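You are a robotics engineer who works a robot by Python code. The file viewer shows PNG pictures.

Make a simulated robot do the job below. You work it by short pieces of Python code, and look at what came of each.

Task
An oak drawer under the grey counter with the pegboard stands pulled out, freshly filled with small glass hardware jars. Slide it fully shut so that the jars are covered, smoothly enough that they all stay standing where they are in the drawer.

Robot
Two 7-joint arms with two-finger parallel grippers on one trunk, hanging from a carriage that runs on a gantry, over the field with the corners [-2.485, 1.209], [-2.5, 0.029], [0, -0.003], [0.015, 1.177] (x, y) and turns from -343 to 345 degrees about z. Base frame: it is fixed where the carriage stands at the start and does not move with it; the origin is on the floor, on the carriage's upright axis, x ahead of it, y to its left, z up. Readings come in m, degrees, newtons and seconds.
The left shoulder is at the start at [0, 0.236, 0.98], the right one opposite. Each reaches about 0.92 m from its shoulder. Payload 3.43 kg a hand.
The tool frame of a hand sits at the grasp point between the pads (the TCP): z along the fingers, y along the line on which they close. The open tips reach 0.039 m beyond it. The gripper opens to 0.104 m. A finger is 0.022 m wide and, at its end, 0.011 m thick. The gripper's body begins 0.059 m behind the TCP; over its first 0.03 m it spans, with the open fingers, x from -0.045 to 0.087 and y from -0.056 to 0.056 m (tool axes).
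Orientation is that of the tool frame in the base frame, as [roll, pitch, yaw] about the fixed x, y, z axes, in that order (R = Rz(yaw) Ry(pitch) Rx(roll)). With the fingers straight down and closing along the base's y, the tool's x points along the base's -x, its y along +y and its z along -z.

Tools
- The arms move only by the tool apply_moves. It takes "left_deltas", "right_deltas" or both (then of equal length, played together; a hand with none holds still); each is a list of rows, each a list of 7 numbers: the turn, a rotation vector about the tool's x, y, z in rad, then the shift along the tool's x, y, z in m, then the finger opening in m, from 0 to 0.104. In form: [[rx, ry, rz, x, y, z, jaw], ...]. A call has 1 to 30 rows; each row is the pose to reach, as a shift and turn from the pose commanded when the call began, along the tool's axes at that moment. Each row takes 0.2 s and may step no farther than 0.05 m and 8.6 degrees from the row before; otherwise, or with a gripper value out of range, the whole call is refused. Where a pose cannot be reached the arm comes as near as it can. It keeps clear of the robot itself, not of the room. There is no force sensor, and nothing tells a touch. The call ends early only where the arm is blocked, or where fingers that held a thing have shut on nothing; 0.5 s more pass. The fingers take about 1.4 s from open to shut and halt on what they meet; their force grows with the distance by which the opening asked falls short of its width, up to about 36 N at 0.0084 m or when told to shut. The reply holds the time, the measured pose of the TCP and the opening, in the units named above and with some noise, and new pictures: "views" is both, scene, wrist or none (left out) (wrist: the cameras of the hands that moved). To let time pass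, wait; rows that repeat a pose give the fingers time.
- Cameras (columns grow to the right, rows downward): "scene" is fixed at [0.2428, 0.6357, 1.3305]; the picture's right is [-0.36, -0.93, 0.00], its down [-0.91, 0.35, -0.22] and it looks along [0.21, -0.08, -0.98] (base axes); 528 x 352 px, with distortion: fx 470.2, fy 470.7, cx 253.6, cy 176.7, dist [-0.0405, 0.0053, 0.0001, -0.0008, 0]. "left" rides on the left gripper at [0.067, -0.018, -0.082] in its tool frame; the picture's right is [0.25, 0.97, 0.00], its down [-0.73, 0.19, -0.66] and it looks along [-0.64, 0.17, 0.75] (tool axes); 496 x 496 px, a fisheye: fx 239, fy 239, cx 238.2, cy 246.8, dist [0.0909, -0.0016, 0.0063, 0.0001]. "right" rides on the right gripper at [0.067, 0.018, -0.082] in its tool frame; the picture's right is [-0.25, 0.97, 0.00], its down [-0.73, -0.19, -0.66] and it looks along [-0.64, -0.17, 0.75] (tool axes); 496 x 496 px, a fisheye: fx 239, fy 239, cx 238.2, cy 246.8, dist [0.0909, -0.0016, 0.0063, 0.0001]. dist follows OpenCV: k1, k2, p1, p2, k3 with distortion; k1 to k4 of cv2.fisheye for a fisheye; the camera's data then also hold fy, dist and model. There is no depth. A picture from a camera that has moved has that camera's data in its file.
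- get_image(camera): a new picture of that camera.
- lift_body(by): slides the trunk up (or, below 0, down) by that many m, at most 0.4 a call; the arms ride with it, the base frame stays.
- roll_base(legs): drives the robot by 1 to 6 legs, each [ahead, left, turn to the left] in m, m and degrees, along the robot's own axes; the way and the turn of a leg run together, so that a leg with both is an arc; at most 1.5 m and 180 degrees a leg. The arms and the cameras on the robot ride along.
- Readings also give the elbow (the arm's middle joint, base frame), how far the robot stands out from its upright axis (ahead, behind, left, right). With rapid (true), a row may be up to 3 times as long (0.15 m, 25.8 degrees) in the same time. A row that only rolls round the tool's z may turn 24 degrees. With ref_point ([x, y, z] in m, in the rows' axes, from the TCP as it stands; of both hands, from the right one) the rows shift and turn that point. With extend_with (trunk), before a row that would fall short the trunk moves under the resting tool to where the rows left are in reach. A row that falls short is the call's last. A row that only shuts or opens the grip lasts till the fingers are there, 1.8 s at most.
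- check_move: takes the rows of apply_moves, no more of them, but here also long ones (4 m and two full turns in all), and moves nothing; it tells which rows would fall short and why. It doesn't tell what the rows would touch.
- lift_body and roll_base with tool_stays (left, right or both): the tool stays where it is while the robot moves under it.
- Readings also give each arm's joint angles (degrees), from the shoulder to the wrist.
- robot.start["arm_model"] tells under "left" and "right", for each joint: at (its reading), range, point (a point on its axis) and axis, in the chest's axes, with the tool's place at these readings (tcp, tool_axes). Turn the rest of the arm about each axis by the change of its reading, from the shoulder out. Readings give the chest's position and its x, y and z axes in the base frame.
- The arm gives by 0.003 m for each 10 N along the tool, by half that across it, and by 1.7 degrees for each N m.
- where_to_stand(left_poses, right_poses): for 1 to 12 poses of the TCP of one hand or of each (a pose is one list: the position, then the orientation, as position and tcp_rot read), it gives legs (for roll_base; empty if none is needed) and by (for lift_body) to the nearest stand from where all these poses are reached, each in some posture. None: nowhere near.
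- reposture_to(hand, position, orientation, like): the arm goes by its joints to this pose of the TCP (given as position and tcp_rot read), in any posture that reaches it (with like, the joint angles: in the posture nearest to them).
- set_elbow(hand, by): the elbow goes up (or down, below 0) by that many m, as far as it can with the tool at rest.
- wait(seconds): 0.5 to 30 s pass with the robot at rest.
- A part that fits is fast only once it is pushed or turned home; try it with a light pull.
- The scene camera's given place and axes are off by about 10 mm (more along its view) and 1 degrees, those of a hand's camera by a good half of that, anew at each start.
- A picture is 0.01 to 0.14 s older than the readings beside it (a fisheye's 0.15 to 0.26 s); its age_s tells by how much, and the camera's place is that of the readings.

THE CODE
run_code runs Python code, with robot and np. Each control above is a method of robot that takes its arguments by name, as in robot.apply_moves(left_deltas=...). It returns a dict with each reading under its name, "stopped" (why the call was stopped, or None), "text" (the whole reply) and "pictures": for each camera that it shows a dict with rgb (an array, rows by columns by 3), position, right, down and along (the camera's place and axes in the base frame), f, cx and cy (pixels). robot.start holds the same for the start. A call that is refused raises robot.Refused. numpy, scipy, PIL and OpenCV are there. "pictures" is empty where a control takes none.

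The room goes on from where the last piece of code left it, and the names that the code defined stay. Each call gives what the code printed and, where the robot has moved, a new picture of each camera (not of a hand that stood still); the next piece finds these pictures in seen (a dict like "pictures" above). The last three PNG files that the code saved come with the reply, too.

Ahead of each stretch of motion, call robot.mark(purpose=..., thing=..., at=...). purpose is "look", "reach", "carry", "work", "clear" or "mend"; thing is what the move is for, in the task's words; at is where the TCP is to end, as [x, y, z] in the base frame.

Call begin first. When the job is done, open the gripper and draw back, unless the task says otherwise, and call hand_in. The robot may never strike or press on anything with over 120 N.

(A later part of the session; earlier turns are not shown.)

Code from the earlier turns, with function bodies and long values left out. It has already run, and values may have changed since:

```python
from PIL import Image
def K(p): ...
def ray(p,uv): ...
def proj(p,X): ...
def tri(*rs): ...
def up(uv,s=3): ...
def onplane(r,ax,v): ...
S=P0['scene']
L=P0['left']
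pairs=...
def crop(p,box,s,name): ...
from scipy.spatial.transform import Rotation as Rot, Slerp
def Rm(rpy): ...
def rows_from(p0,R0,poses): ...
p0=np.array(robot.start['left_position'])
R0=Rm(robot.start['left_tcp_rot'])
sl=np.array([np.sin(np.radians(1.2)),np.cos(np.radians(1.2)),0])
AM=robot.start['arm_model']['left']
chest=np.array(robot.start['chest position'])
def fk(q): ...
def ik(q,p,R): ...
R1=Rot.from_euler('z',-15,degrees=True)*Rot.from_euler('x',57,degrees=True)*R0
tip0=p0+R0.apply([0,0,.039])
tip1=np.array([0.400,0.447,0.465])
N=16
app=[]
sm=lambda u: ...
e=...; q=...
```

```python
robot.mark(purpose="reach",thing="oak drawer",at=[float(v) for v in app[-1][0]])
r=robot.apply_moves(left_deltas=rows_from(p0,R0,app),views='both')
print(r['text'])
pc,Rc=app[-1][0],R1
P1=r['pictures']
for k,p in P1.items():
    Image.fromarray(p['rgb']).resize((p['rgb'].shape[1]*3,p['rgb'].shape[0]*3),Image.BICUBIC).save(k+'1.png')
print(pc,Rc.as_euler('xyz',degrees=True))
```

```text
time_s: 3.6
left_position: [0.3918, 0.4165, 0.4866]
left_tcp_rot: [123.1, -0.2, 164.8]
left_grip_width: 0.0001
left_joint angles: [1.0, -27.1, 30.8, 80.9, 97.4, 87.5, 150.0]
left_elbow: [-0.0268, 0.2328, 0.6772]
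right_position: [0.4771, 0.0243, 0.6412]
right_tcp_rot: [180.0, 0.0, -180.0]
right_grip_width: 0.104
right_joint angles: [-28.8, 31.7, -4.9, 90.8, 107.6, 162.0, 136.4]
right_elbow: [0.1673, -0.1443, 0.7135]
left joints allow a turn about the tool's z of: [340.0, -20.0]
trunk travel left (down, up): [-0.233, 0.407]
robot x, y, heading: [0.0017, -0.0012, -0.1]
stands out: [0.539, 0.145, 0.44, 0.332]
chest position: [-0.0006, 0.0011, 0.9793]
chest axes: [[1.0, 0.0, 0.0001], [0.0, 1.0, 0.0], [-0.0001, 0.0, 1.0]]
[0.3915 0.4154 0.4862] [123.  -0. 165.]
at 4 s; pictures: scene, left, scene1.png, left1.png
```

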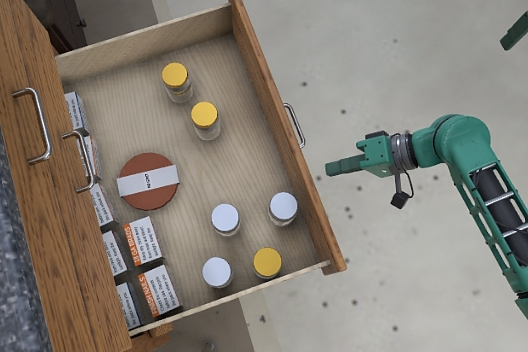

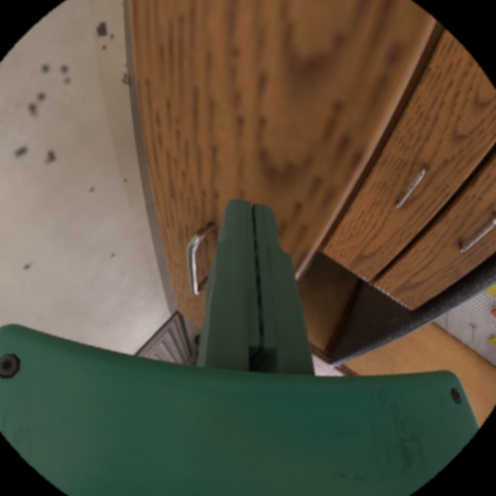

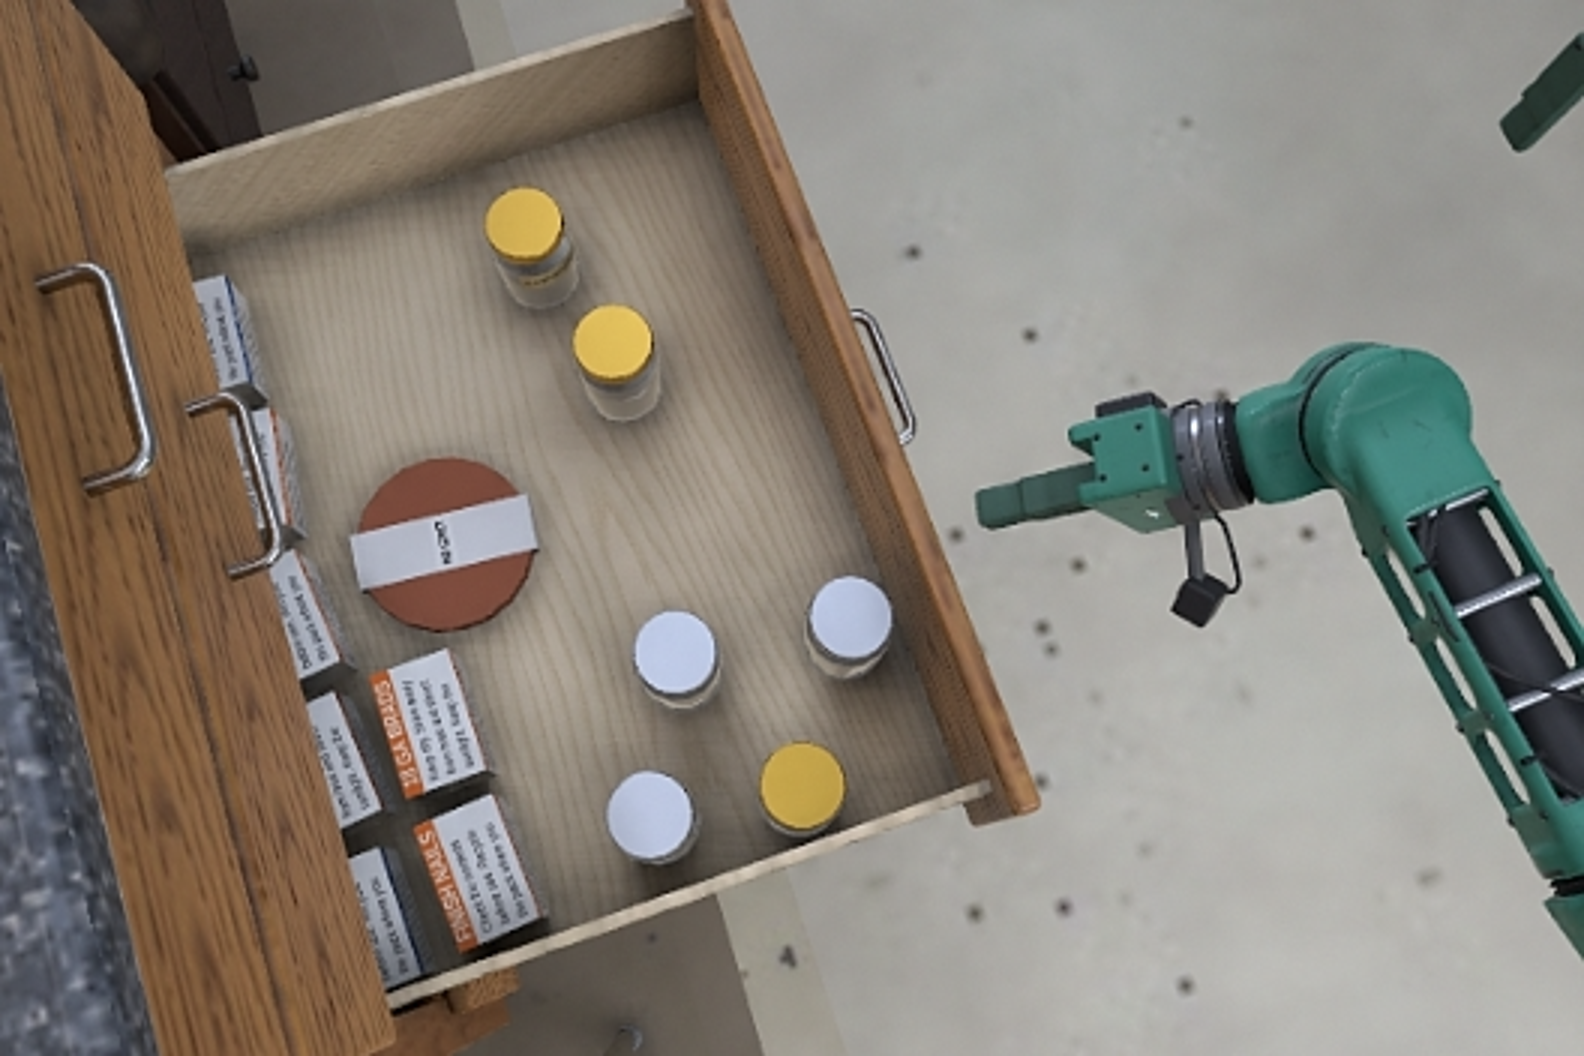

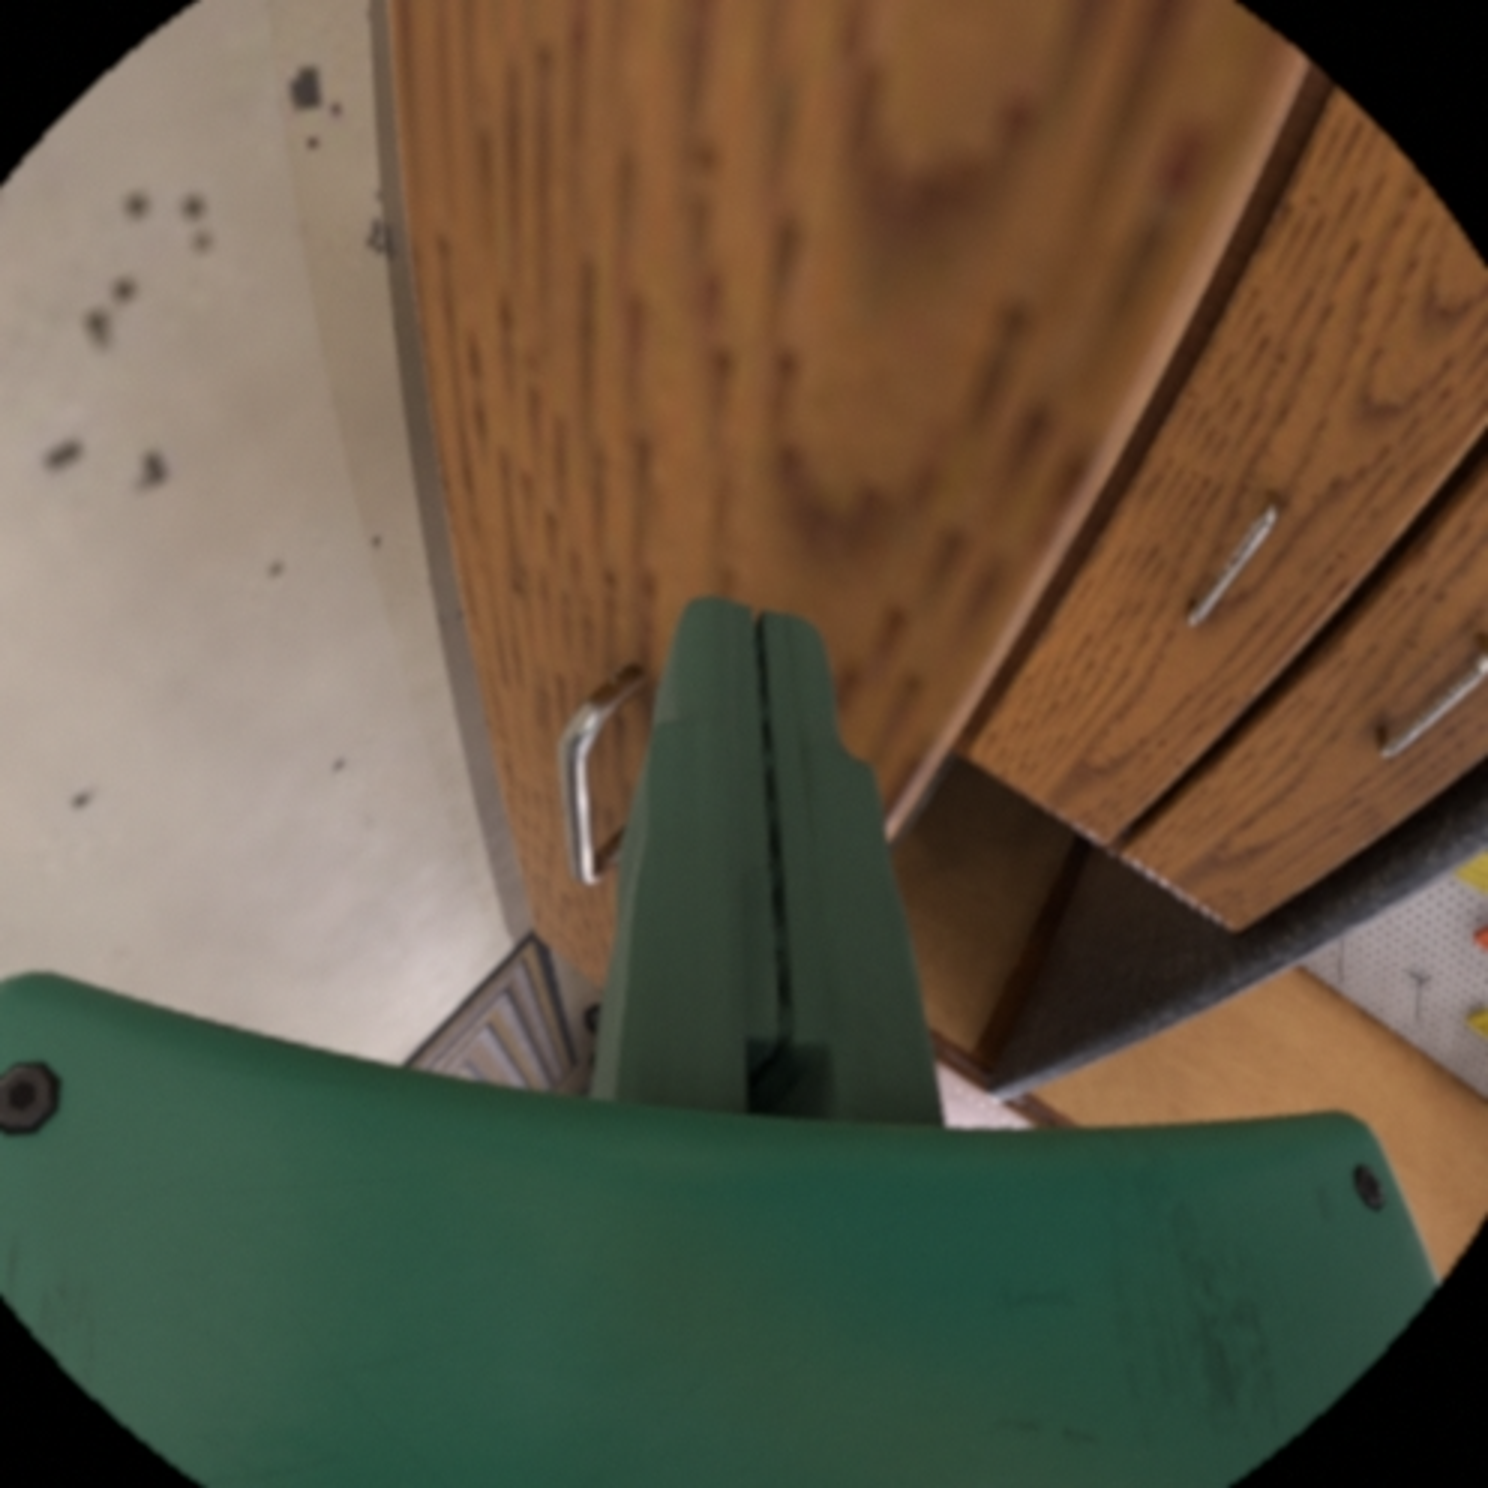

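```python
L1=P1['left']
print('own near root',*tri(ray(L,up((702,703))),ray(L1,up((640,680)))))
print('own near bend',*tri(ray(L,up((648,700))),ray(L1,up((580,735))),ray(S,up((908,435)))))
print('own far bend',*tri(ray(L,up((617,822))),ray(L1,up((590,878))),ray(S,up((868,318)))))
for k,a,b in [('h2 near root',(233,572),(1270,510)),('h2 far bend',(232,400),(1195,622)),('h1 far bend',(95,272),(1388,752)),('upper far low corner',(143,95),(968,752))]:
    print(k,*tri(ray(S,up(a)),ray(L1,up(b))))
pm=np.array(r['left_position']);Rmm=Rm(r['left_tcp_rot'])
for x in(-.011,.011):
    c=pm+Rmm.apply([x,.011,.039]);print(c,(proj(S,c)+.5)*3,(proj(L1,c)+.5)*3)
```

```text
own near root [0.4685 0.4693 0.4281] [np.float64(0.002494914560678109), np.float64(0.0024949145606781337)]
own near bend [0.4651 0.4443 0.4304] [np.float64(0.00327726347132428), np.float64(0.005220962006666581), np.float64(0.006683452033802996)]
own far bend [0.5488 0.4412 0.4337] [np.float64(0.004729290678327714), np.float64(0.005394456852992394), np.float64(0.004400022627421116)]
h2 near root [0.4768 0.8393 0.6179] [np.float64(0.006118379871325716), np.float64(0.006118379871325635)]
h2 far bend [0.564  0.8148 0.6169] [np.float64(0.002950960626339286), np.float64(0.002950960626339255)]
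h1 far bend [0.5656 0.8123 0.781 ] [np.float64(0.0023437947371435773), np.float64(0.0023437947371436497)]
upper far low corner [0.8139 0.8346 0.5335] [np.float64(0.0005783045926115788), np.float64(0.0005783045926116151)]
[0.4125 0.451  0.4745] [[940.8332 483.8933]] [[768.1851 651.7229]]
[0.3913 0.4567 0.4746] [[945.3316 517.8488]] [[802.7071 557.6737]]
at 4 s; pictures: none, as the robot has not moved
```

```python
from scipy.optimize import least_squares
def adj(p,e):
    A=np.stack([p['right'],p['down'],p['along']],1)
    B=A@Rot.from_rotvec(e[3:]).as_matrix()
    q=dict(p);q['position']=p['position']+A@e[:3];q['right'],q['down'],q['along']=B.T
    return q
obs={k:{'S':a,'L':b} for k,(a,b) in pairs.items() if k not in('floor a','floor b','side top near','side top far')}
obs['handle near bend']['L1']=(580,735);obs['handle far bend']['L1']=(590,878)
obs['near root']={'L':(702,703),'L1':(640,680)}
obs['h2 far bend']={'S':(232,400),'L1':(1195,622)}
obs['h2 near bend']={'S':(272,556),'L1':(1270,517)}
obs['h1 far bend']={'S':(95,272),'L1':(1388,752)}
obs['upper far low']={'S':(143,95),'L1':(968,752)}
for i,(a,b) in enumerate([((640,466),(63,455)),((677,513),(153,469)),((707,417),(97,325)),((734,410),(124,290)),((489,637),(81,800))]):
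    obs['fl%d'%i]={'L':a,'L1':b}
known=[('S',pm+Rmm.apply([-.010,.008,.039]),(977,492)),('S',pm+Rmm.apply([.010,.008,.039]),(981,527)),
('L',p0+R0.apply([.0105,-.052,.039]),(455,488)),('L',p0+R0.apply([-.0105,-.052,.039]),(449,588)),('L',p0+R0.apply([.0105,.052,.039]),(1013,630)),('L',p0+R0.apply([-.0105,.052,.039]),(966,708)),
('L1',pm+Rmm.apply([.0105,0,.039]),(757,612)),
('S',np.array([0.4769,0.0244+.057,0.6411-.039]),(1510,140))]
for c,X,uv in known: print(c,(proj({'S':S,'L':L,'L1':L1}[c],X)+.5)*3,uv)
names=list(obs);cams0={'S':S,'L':L,'L1':L1}
X0=np.array([tri(*[ray(cams0[c],up(uv)) for c,uv in obs[k].items()])[0] for k in names])
def res(v):
    cams={'S':adj(S,v[:6]),'L':adj(L,v[6:12]),'L1':adj(L1,v[6:12])};X=v[12:].reshape(-1,3)
    o=[v[:3]/[.008,.008,.014],v[3:6]/.013,v[6:9]/.005,v[9:12]/.008]
    for k,x in zip(names,X):
        for c,uv in obs[k].items(): o.append((proj(cams[c],x)[0]-up(uv))/0.8)
    for c,x,uv in known:o.append((proj(cams[c],x)[0]-up(uv))/1.5)
    return np.concatenate(o)
sol=least_squares(res,np.r_[np.zeros(12),X0.ravel()],loss='soft_l1')
eS,eL=sol.x[:6],sol.x[6:12];print(eS,eL,sol.cost)
for k,x in zip(names,sol.x[12:].reshape(-1,3)):print(k,x)
print(res(sol.x)[-16:])
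```

```text
S [[943.1249 486.2027]] (977, 492)
S [[947.2131 516.9879]] (981, 527)
L [[453.0714 503.1509]] (455, 488)
L [[447.8712 601.5274]] (449, 588)
L [[983.0281 627.8454]] (1013, 630)
L [[938.9278 707.0315]] (966, 708)
L1 [[745.4219 545.9358]] (757, 612)
S [[1513.3565  106.7321]] (1510, 140)
[-0.0056 -0.0009 -0.0223  0.0101 -0.0042 -0.0031] [-0.0025 -0.0014  0.0074 -0.0045 -0.0033 -0.0085] 41.566320957379475
front top outer near [0.2152 0.478  0.4998]
lid yellow near [0.2791 0.6028 0.4349]
lid white front [0.3705 0.5339 0.4352]
lid white mid [0.3882 0.6502 0.435 ]
lid white back [0.2956 0.7003 0.4372]
lid y2 [0.6061 0.6178 0.4361]
lid y3 [0.712  0.6475 0.4363]
handle near bend [0.4769 0.4436 0.4237]
handle far bend [0.566  0.4422 0.4243]
floor foot [ 0.1381  0.8252 -0.0503]
near root [0.4703 0.4664 0.4269]
h2 far bend [0.58   0.831  0.6131]
h2 near bend [0.4883 0.8347 0.6115]
h1 far bend [0.581  0.8292 0.7823]
upper far low [0.8421 0.8524 0.5291]
fl0 [0.5111 0.408  0.0279]
fl1 [0.549  0.4536 0.0287]
fl2 [0.4506 0.4576 0.0266]
fl3 [0.4391 0.4801 0.0232]
fl4 [0.7626 0.2776 0.0033]
[ -5.3712   2.4489  -5.3812   1.3504   0.1026   0.5667   0.0552   1.57
  -0.1364  -0.3752  -0.5155   0.565    1.8481 -16.238   -0.2544  -0.9764]
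at 4 s; pictures: none, as the robot has not moved
```

```python
def res2(v):
    cams={'S':adj(S,v[:6]),'L':adj(L,v[6:12]),'L1':adj(L1,v[6:12])};dl=v[12];X=v[13:].reshape(-1,3)
    o=[v[:3]/[.006,.006,.012],v[3:6]/.011,v[6:9]/.004,v[9:12]/.007]
    for k,x in zip(names,X):
        for c,uv in obs[k].items(): o.append((proj(cams[c],x)[0]-up(uv))/0.8)
        if k.startswith('fl') and k[2].isdigit(): o.append([x[2]/.003])
    for i,(c,x,uv) in enumerate(known):
        if i in(0,1,6): x=x+Rmm.apply([0,0,dl])
        o.append((proj(cams[c],x)[0]-up(uv))/1.5)
    return np.concatenate(o)
sol=least_squares(res2,np.r_[np.zeros(13),X0.ravel()],loss='soft_l1')
eS,eL,dl=sol.x[:6],sol.x[6:12],sol.x[12];print(eS,eL,dl,sol.cost)
for k,x in zip(names,sol.x[13:].reshape(-1,3)):print(k,x)
print(res2(sol.x)[-16:])
print('tip corner',pm+Rmm.apply([.010,.008,.039+dl]))
Sa=adj(S,eS);zt=sol.x[15]
for uv in [(1040,806),(900,445),(724,0)]:print(onplane(ray(Sa,up(uv)),2,zt))
for uv in [(390,1000),(985,788),(168,175),(690,12)]:print(onplane(ray(Sa,up(uv)),2,zt-.02))
```

```text
[-0.0007 -0.0002 -0.0143  0.0112 -0.0037 -0.0096] [-0.0021 -0.001   0.0063 -0.0051 -0.0049 -0.0129] -0.024255254957147088 20.21493367459615
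front top outer near [0.2171 0.4748 0.5096]
lid yellow near [0.2782 0.5968 0.4429]
lid white front [0.3675 0.5302 0.4433]
lid white mid [0.3849 0.6443 0.4416]
lid white back [0.2941 0.6929 0.4436]
lid y2 [0.6    0.6141 0.4415]
lid y3 [0.7046 0.6438 0.4414]
handle near bend [0.4771 0.4431 0.4242]
handle far bend [0.564  0.4405 0.4263]
floor foot [ 0.1392  0.8138 -0.0359]
near root [0.4711 0.4663 0.4268]
h2 far bend [0.5757 0.825  0.6109]
h2 near bend [0.4849 0.8281 0.609 ]
h1 far bend [0.5767 0.8238 0.7781]
upper far low [0.8354 0.8475 0.528 ]
fl0 [0.5229 0.4075 0.0003]
fl1 [0.563  0.4558 0.0004]
fl2 [0.4585 0.4594 0.0004]
fl3 [0.4454 0.4823 0.0004]
fl4 [ 0.7676  0.2742 -0.0001]
[ 0.8962  0.9078  0.8964 -0.0444  0.5754  0.2366  0.4455  1.0385 -0.6778
 -0.4615 -1.0075  0.3458  3.2788 -0.7353 -0.1261 -0.6786]
tip corner [0.3865 0.4353 0.4853]
[0.2164 0.4744 0.5096]
[0.4487 0.4705 0.5096]
[0.78   0.4659 0.5096]
[0.2443 0.8675 0.4896]
[0.2372 0.4974 0.4896]
[0.7995 0.8555 0.4896]
[0.7923 0.4869 0.4896]
at 4 s; pictures: none, as the robot has not moved
```

```python
def profile(D,knots,n=30):
    t=np.linspace(0,1,n*20+1);v=np.interp(t,*zip(*knots));s=np.r_[0,np.cumsum((v[1:]+v[:-1])/2)]
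    return (D*s/s[-1])[20::20]
s1=profile(0.275,[(0,0),(.1,.55),(.24,.6),(.42,1),(.82,1),(1,0)])
off=np.array([0.008,0,-0.008])
poses=[(pc+sl*s+off*sm(min(1,s/0.026)),Rc,0.0) for s in s1]
print(np.diff(np.r_[0,s1])/.2)
chk=robot.check_move(left_deltas=rows_from(pc,Rc,[(pc+off+sl*s,Rc,0.0) for s in np.linspace(.03,.435,12)]))['text'];print(chk)
if chk.startswith('every row'):
    robot.mark(purpose="work",thing="oak drawer",at=[float(v) for v in poses[-1][0]])
    r2=robot.apply_moves(left_deltas=rows_from(pc,Rc,poses),views='both')
    print(r2['text']);pc=poses[-1][0];print(pc)
    P2=r2['pictures']
    for k,p in P2.items():
        Image.fromarray(p['rgb']).resize((p['rgb'].shape[1]*3,p['rgb'].shape[0]*3),Image.BICUBIC).save(k+'2.png')
```

```text
[0.0057 0.017  0.0283 0.0343 0.0351 0.0358 0.0365 0.0385 0.043  0.0476
 0.0522 0.0567 0.0609 0.0618 0.0618 0.0618 0.0618 0.0618 0.0618 0.0618
 0.0618 0.0618 0.0618 0.0618 0.0609 0.0515 0.04   0.0286 0.0172 0.0057]
every row is in reach
time_s: 9.9
left_position: [0.4052, 0.689, 0.4787]
left_tcp_rot: [123.3, -0.1, 165.0]
left_grip_width: 0.0001
left_joint angles: [38.0, -2.7, 24.4, 60.9, 119.1, 49.8, 138.2]
left_elbow: [0.0696, 0.2888, 0.6822]
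right_position: [0.475, 0.0249, 0.6417]
right_tcp_rot: [180.0, 0.0, -180.0]
right_grip_width: 0.104
right_joint angles: [-28.8, 31.6, -4.9, 90.8, 107.6, 162.0, 136.4]
right_elbow: [0.1673, -0.1443, 0.7135]
left joints allow a turn about the tool's z of: [330.0, -30.0]
trunk travel left (down, up): [-0.233, 0.407]
robot x, y, heading: [0.0017, -0.0012, -0.1]
stands out: [0.539, 0.099, 0.714, 0.333]
chest position: [-0.0007, 0.0006, 0.9793]
chest axes: [[1.0, -0.0001, 0.0001], [0.0001, 1.0, -0.0004], [-0.0001, 0.0004, 1.0]]
[0.4053 0.6903 0.4782]
at 10 s; pictures: scene, left, scene2.png, left2.png
```

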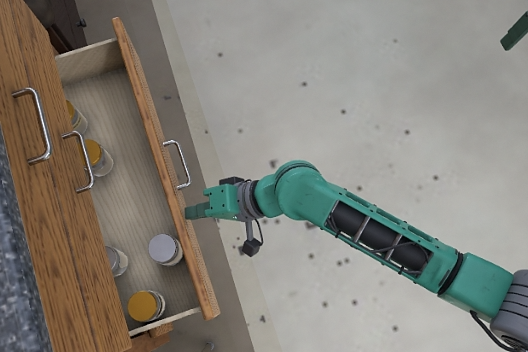

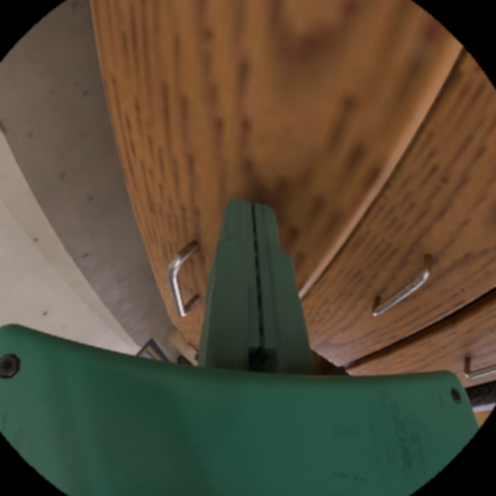

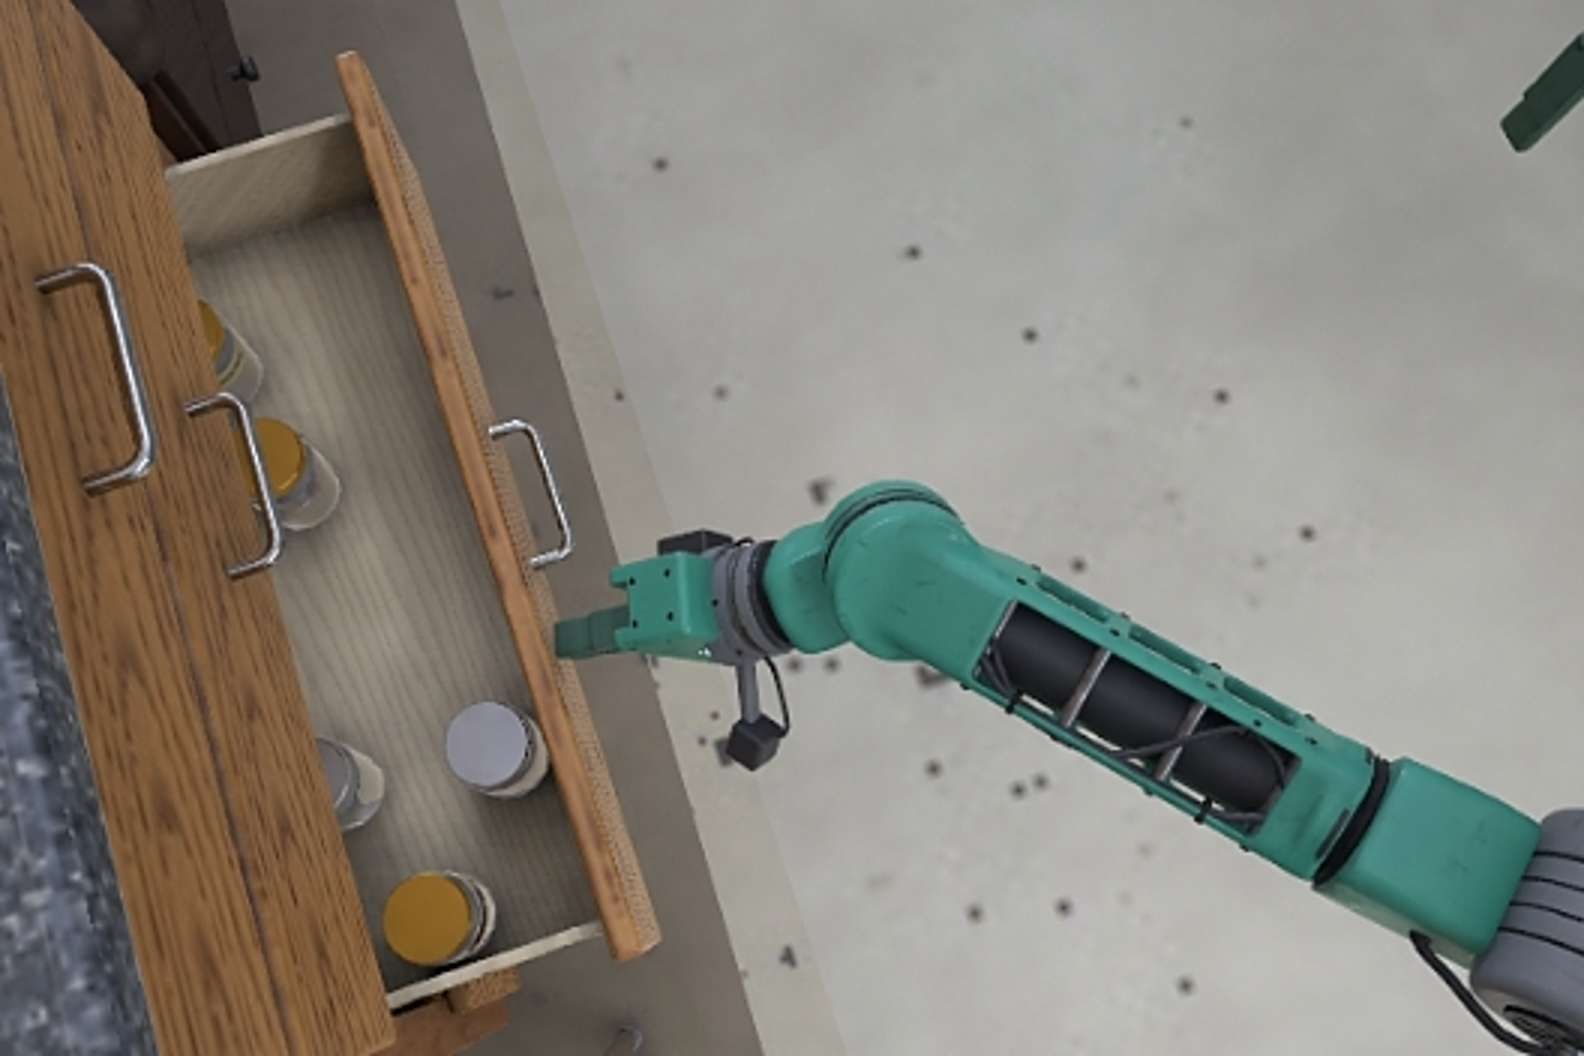

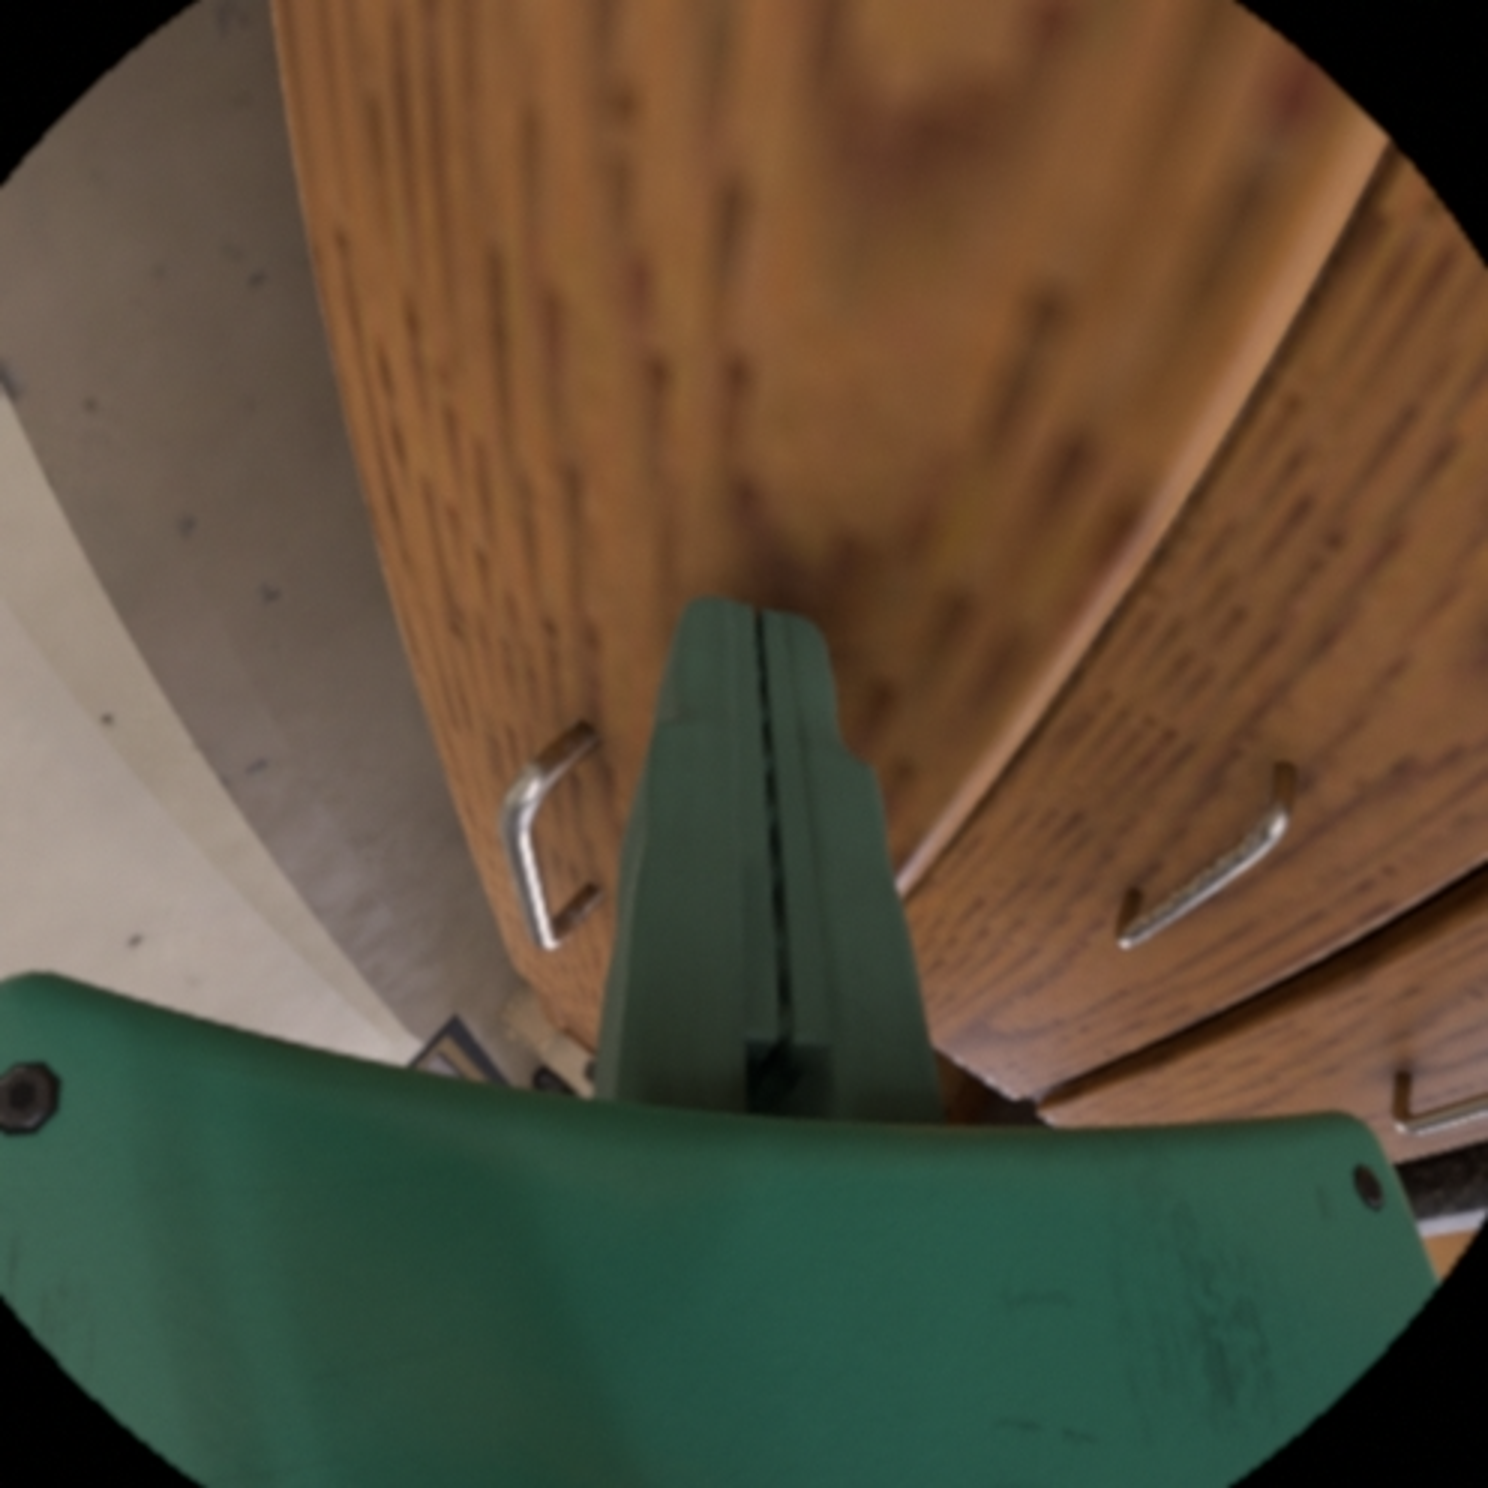

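```python
L2=P2['left'];pm2=np.array(r2['left_position']);Rm2=Rm(r2['left_tcp_rot'])
obs.pop('floor foot',None)
obs['h2 far bend']['L2']=(1127,940);obs['h2 near bend']['L2']=(1277,822);obs['h1 far bend']['L2']=(1407,1125)
obs['h2 near root']={'S':(231,573),'L2':(1285,768)};obs['h2 far root']={'S':(187,409),'L2':(1134,890)}
obs['h1 far root']={'S':(38,286),'L2':(1402,1073)}
obs['o near root']={'S':(532,564),'L2':(590,733)};obs['o far root']={'S':(491,432),'L2':(595,890)}
obs['o near bend']={'S':(566,549),'L2':(518,805)};obs['o far bend']={'S':(527,428),'L2':(549,941)}
obs['gap far']={'L1':(1110,845),'L2':(1025,1102)}
names=list(obs);cams0['L2']=L2
X0=np.array([tri(*[ray(cams0[c],up(uv)) for c,uv in obs[k].items()])[0] for k in names])
known2=known+[('S',pm2+Rm2.apply([-.010,.008,.039]),(556,623)),('S',pm2+Rm2.apply([.010,.008,.039]),(558,657))]
def res3(v):
    cams={c:adj(p,v[:6] if c=='S' else v[6:12]) for c,p in cams0.items()};dl=v[12];X=v[13:].reshape(-1,3)
    o=[v[:3]/[.006,.006,.012],v[3:6]/.011,v[6:9]/.004,v[9:12]/.007]
    for k,x in zip(names,X):
        for c,uv in obs[k].items(): o.append((proj(cams[c],x)[0]-up(uv))/0.8)
        if k.startswith('fl'): o.append([x[2]/.003])
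    for i,(c,x,uv) in enumerate(known2):
        if i in(0,1,6,8,9): x=x+Rmm.apply([0,0,dl])
        o.append((proj(cams[c],x)[0]-up(uv))/1.2)
    return np.concatenate(o)
sol=least_squares(res3,np.r_[np.zeros(12),-.02,X0.ravel()],loss='soft_l1')
eS,eL,dl=sol.x[:6],sol.x[6:12],sol.x[12];print(eS,eL,dl,sol.cost)
XX=dict(zip(names,sol.x[13:].reshape(-1,3)))
for k in names:print(k,XX[k])
for k in('near root','far root','near bend','far bend'):print(k,XX['h2 '+k]-XX['o '+k])
Sa=adj(S,eS);zt=XX['front top outer near'][2]
f=lambda uv,z:onplane(ray(Sa,up(uv)),2,z)
print('front moved',f((641,951),zt)-f((1040,806),zt))
print('white jar',f((487,743),XX['lid white front'][2])-f((851,617),XX['lid white front'][2]))
print('yellow jar',f((427,918),XX['lid yellow near'][2])-f((803,785),XX['lid yellow near'][2]))
for dz in(.004,.02):print('remaining',f((395,1043),zt+dz)-f((641,951),zt),f((143,95),zt+dz)-f((356,51),zt))
```

```text
[-0.0039  0.0024 -0.0104  0.0129  0.0024 -0.0172] [-0.0027 -0.0007  0.0062 -0.0023 -0.002  -0.0079] -0.02385625903619596 31.98577028362012
front top outer near [0.2177 0.4739 0.5148]
lid yellow near [0.2772 0.5941 0.4486]
lid white front [0.3652 0.5287 0.448 ]
lid white mid [0.3825 0.6415 0.446 ]
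lid white back [0.2929 0.6891 0.4489]
lid y2 [0.5965 0.6127 0.4434]
lid y3 [0.7005 0.6425 0.4426]
handle near bend [0.4757 0.4429 0.4245]
handle far bend [0.5622 0.4403 0.4265]
near root [0.4702 0.4663 0.427 ]
h2 far bend [0.5715 0.8233 0.6101]
h2 near bend [0.4797 0.8264 0.6088]
h1 far bend [0.5719 0.8232 0.7773]
upper far low [0.8287 0.8459 0.5281]
fl0 [0.5209 0.4099 0.0004]
fl1 [0.5609 0.4582 0.0005]
fl2 [0.4568 0.4618 0.0005]
fl3 [0.4438 0.4847 0.0005]
fl4 [0.764  0.2776 0.0001]
h2 near root [0.4771 0.8502 0.6076]
h2 far root [0.5745 0.8501 0.6066]
h1 far root [0.5753 0.8496 0.7742]
o near root [0.4747 0.712  0.4251]
o far root [0.572  0.7104 0.4236]
o near bend [0.4776 0.6859 0.4246]
o far bend [0.566  0.684  0.4259]
gap far [0.8391 0.8516 0.6957]
near root [0.0024 0.1382 0.1825]
far root [0.0025 0.1397 0.183 ]
near bend [0.0021 0.1404 0.1842]
far bend [0.0055 0.1393 0.1842]
front moved [0.0027 0.2423 0.    ]
white jar [0.0028 0.2435 0.    ]
yellow jar [0.0028 0.2442 0.    ]
remaining [-0.0003  0.1438  0.004 ] [0.0145 0.1395 0.004 ]
remaining [0.0001 0.1396 0.02  ] [0.0029 0.1355 0.02  ]
at 10 s; pictures: none, as the robot has not moved
```

```python
sl=np.array([np.sin(np.radians(.9)),np.cos(np.radians(.9)),0])
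s2=profile(0.143,[(0,0),(.2,1),(.5,1),(.78,.25),(.94,.2),(1,0)],n=24)
print(np.diff(np.r_[0,s2])/.2)
poses=[(pc+sl*s,Rc,0.0) for s in s2]
robot.mark(purpose="work",thing="oak drawer",at=[float(v) for v in poses[-1][0]])
r3=robot.apply_moves(left_deltas=rows_from(pc,Rc,poses),views='both')
print(r3['text']);pc=poses[-1][0];print(pc)
P3=r3['pictures']
for k,p in P3.items():
    Image.fromarray(p['rgb']).resize((p['rgb'].shape[1]*3,p['rgb'].shape[0]*3),Image.BICUBIC).save(k+'3.png')
```

```text
[0.005  0.0151 0.0251 0.0352 0.0451 0.0483 0.0483 0.0483 0.0483 0.0483
 0.0483 0.0483 0.0456 0.0402 0.0348 0.0294 0.024  0.0186 0.0134 0.0116
 0.011  0.0103 0.0091 0.0034]
time_s: 15.0
left_position: [0.4068, 0.8257, 0.4778]
left_tcp_rot: [123.4, -0.1, 165.0]
left_grip_width: 0.0001
left_joint angles: [49.3, 25.6, 12.5, 36.8, 123.7, 34.2, 139.4]
left_elbow: [0.1301, 0.3856, 0.7286]
right_position: [0.4744, 0.0236, 0.6421]
right_tcp_rot: [-179.9, 0.0, -180.0]
right_grip_width: 0.104
right_joint angles: [-28.8, 31.6, -4.9, 90.8, 107.6, 162.0, 136.4]
right_elbow: [0.1673, -0.1443, 0.7135]
left joints allow a turn about the tool's z of: [330.0, -30.0]
trunk travel left (down, up): [-0.233, 0.407]
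robot x, y, heading: [0.0017, -0.0013, -0.1]
stands out: [0.538, 0.1, 0.851, 0.334]
chest position: [-0.0013, -0.0018, 0.9801]
chest axes: [[1.0, -0.0001, -0.0002], [0.0001, 1.0, -0.0018], [0.0002, 0.0018, 1.0]]
[0.4075 0.8333 0.4782]
at 15 s; pictures: scene, left, scene3.png, left3.png
```

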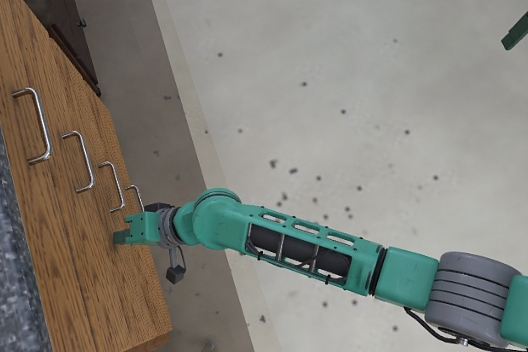

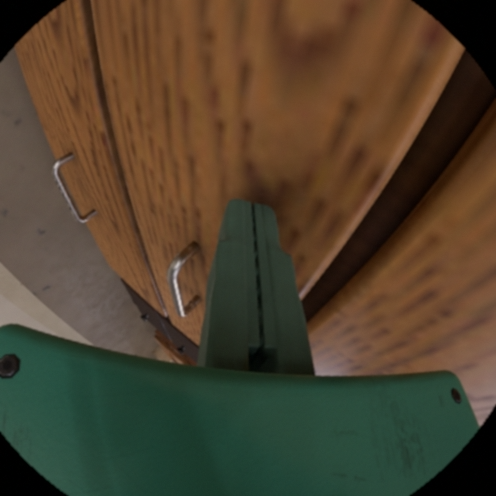

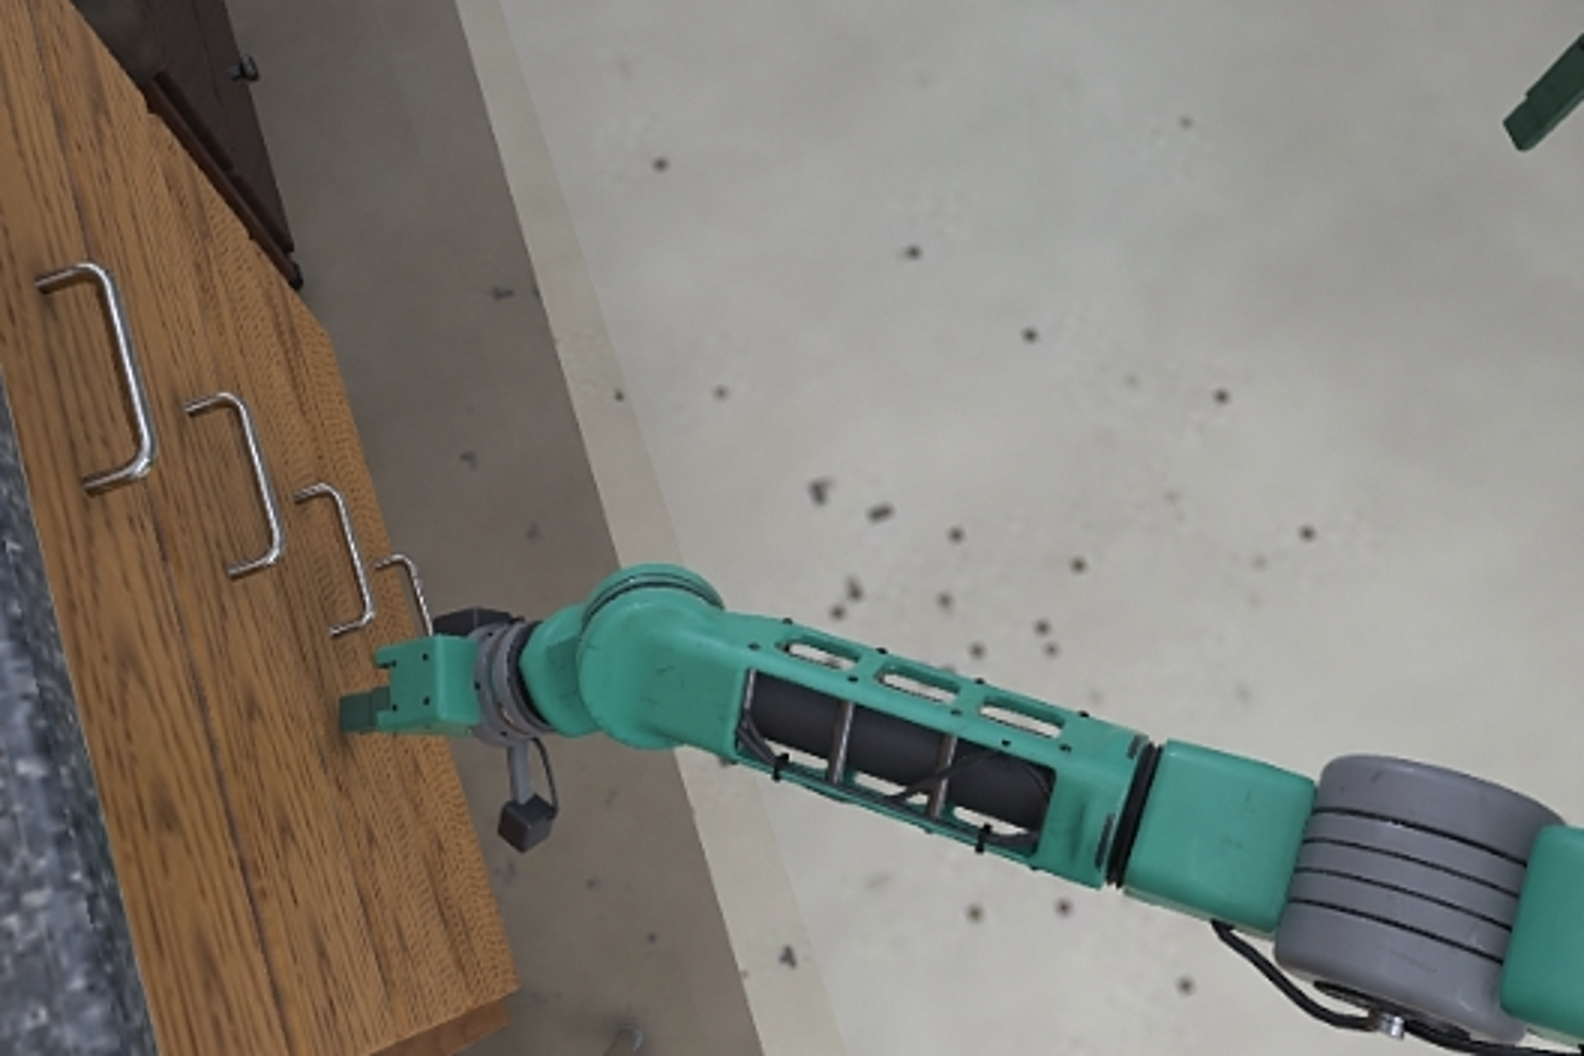

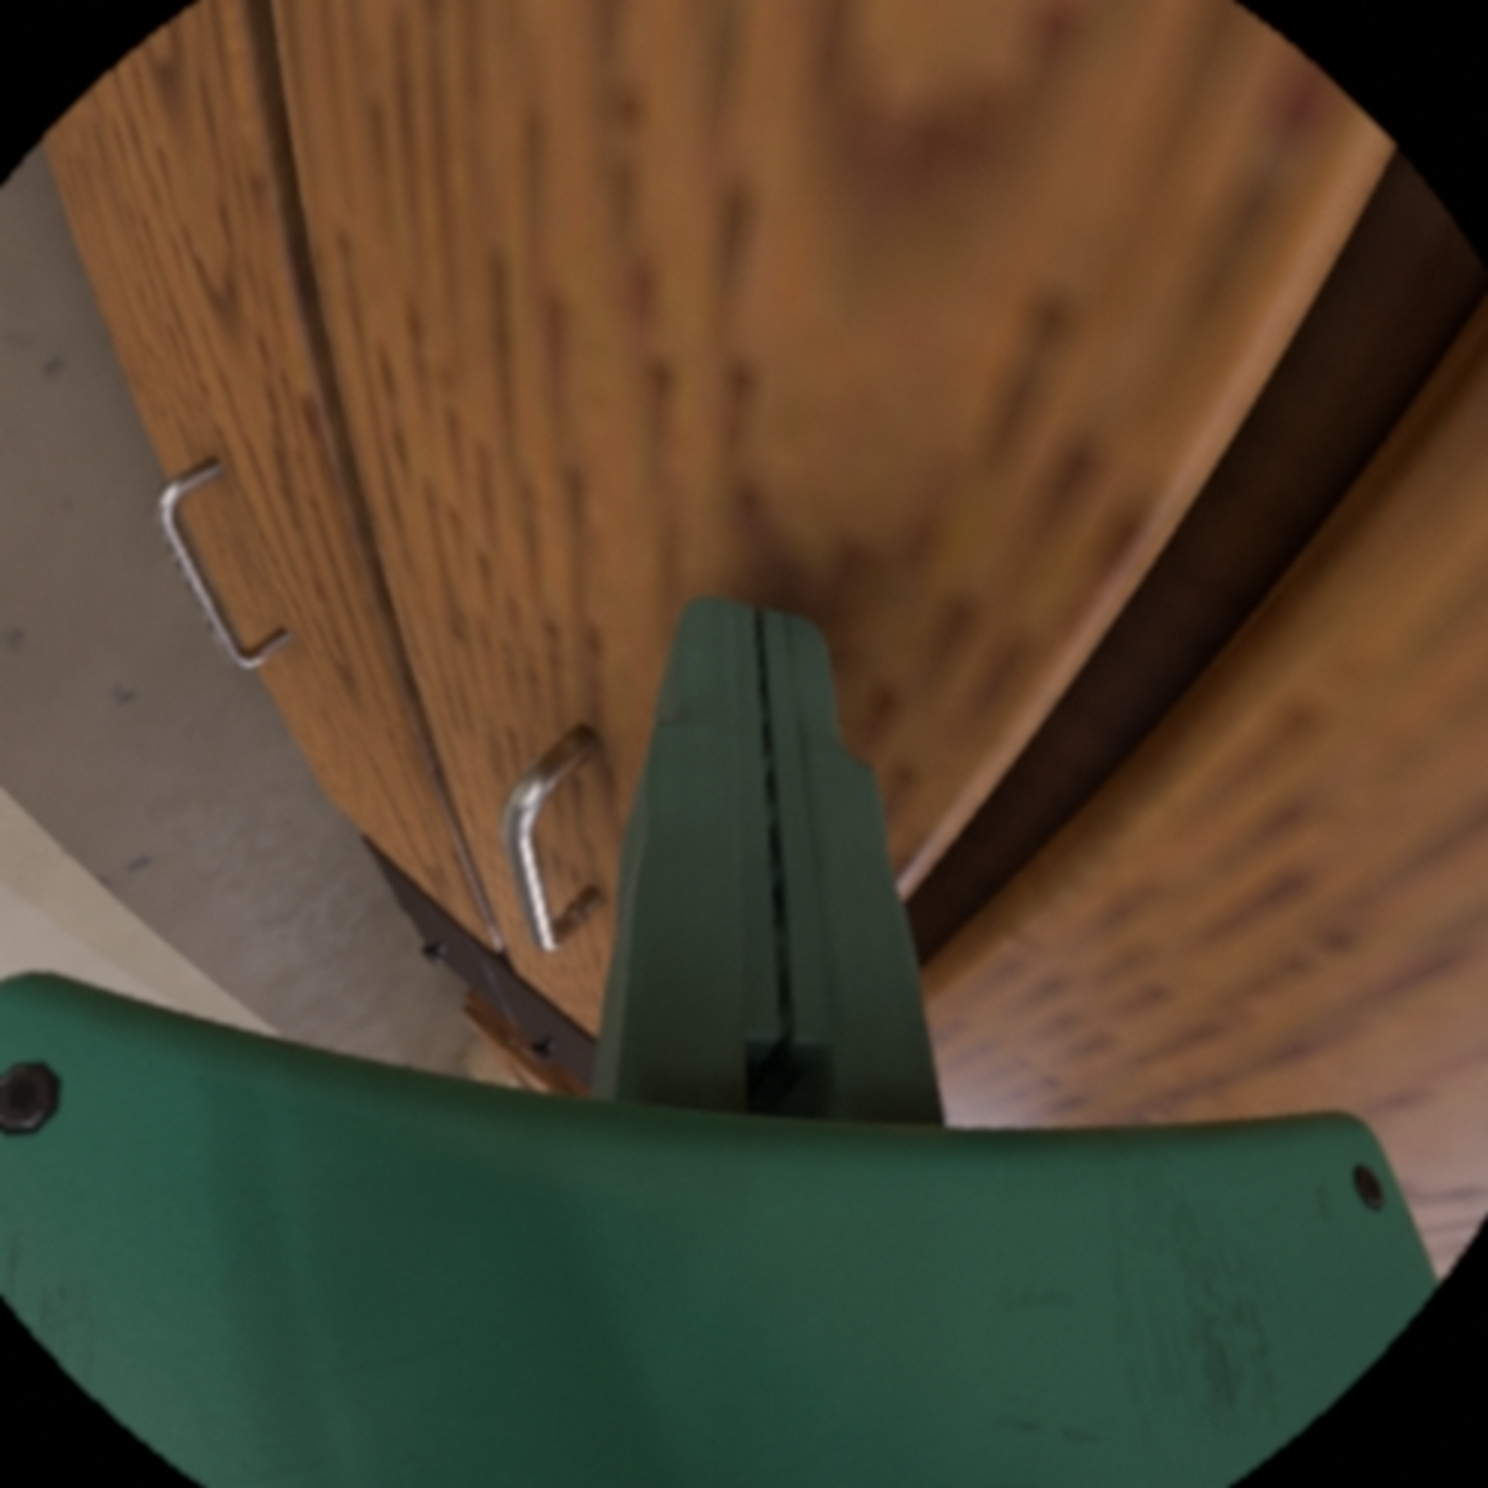

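```python
N=14
poses=[(pc+np.array([-0.02,-0.20,0.03])*sm(i/N),Rc,float(np.clip(0.104*(i-5)/7,0,0.104))) for i in range(1,N+1)]
robot.mark(purpose="clear",thing="oak drawer",at=[float(v) for v in poses[-1][0]])
r4=robot.apply_moves(left_deltas=rows_from(pc,Rc,poses),views='both')
print(r4['text']);pc=poses[-1][0]
P4=r4['pictures']
for k,p in P4.items():
    Image.fromarray(p['rgb']).resize((p['rgb'].shape[1]*3,p['rgb'].shape[0]*3),Image.BICUBIC).save(k+'4.png')
```

```text
time_s: 18.3
left_position: [0.3876, 0.6341, 0.5078]
left_tcp_rot: [123.0, 0.2, 165.0]
left_grip_width: 0.1037
left_joint angles: [33.4, -15.0, 29.0, 73.2, 117.3, 57.5, 135.9]
left_elbow: [0.0291, 0.2563, 0.6778]
right_position: [0.474, 0.0252, 0.6421]
right_tcp_rot: [180.0, 0.0, -180.0]
right_grip_width: 0.104
right_joint angles: [-28.8, 31.7, -5.4, 90.8, 109.1, 160.3, 137.9]
right_elbow: [0.1667, -0.1441, 0.7172]
left joints allow a turn about the tool's z of: [330.0, -40.0]
trunk travel left (down, up): [-0.233, 0.407]
robot x, y, heading: [0.0017, -0.0012, -0.1]
stands out: [0.538, 0.117, 0.702, 0.332]
chest position: [-0.0011, 0.0, 0.9841]
chest axes: [[1.0, 0.0, 0.0], [0.0, 1.0, 0.0], [0.0, 0.0, 1.0]]
at 18 s; pictures: scene, left, scene4.png, left4.png
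```

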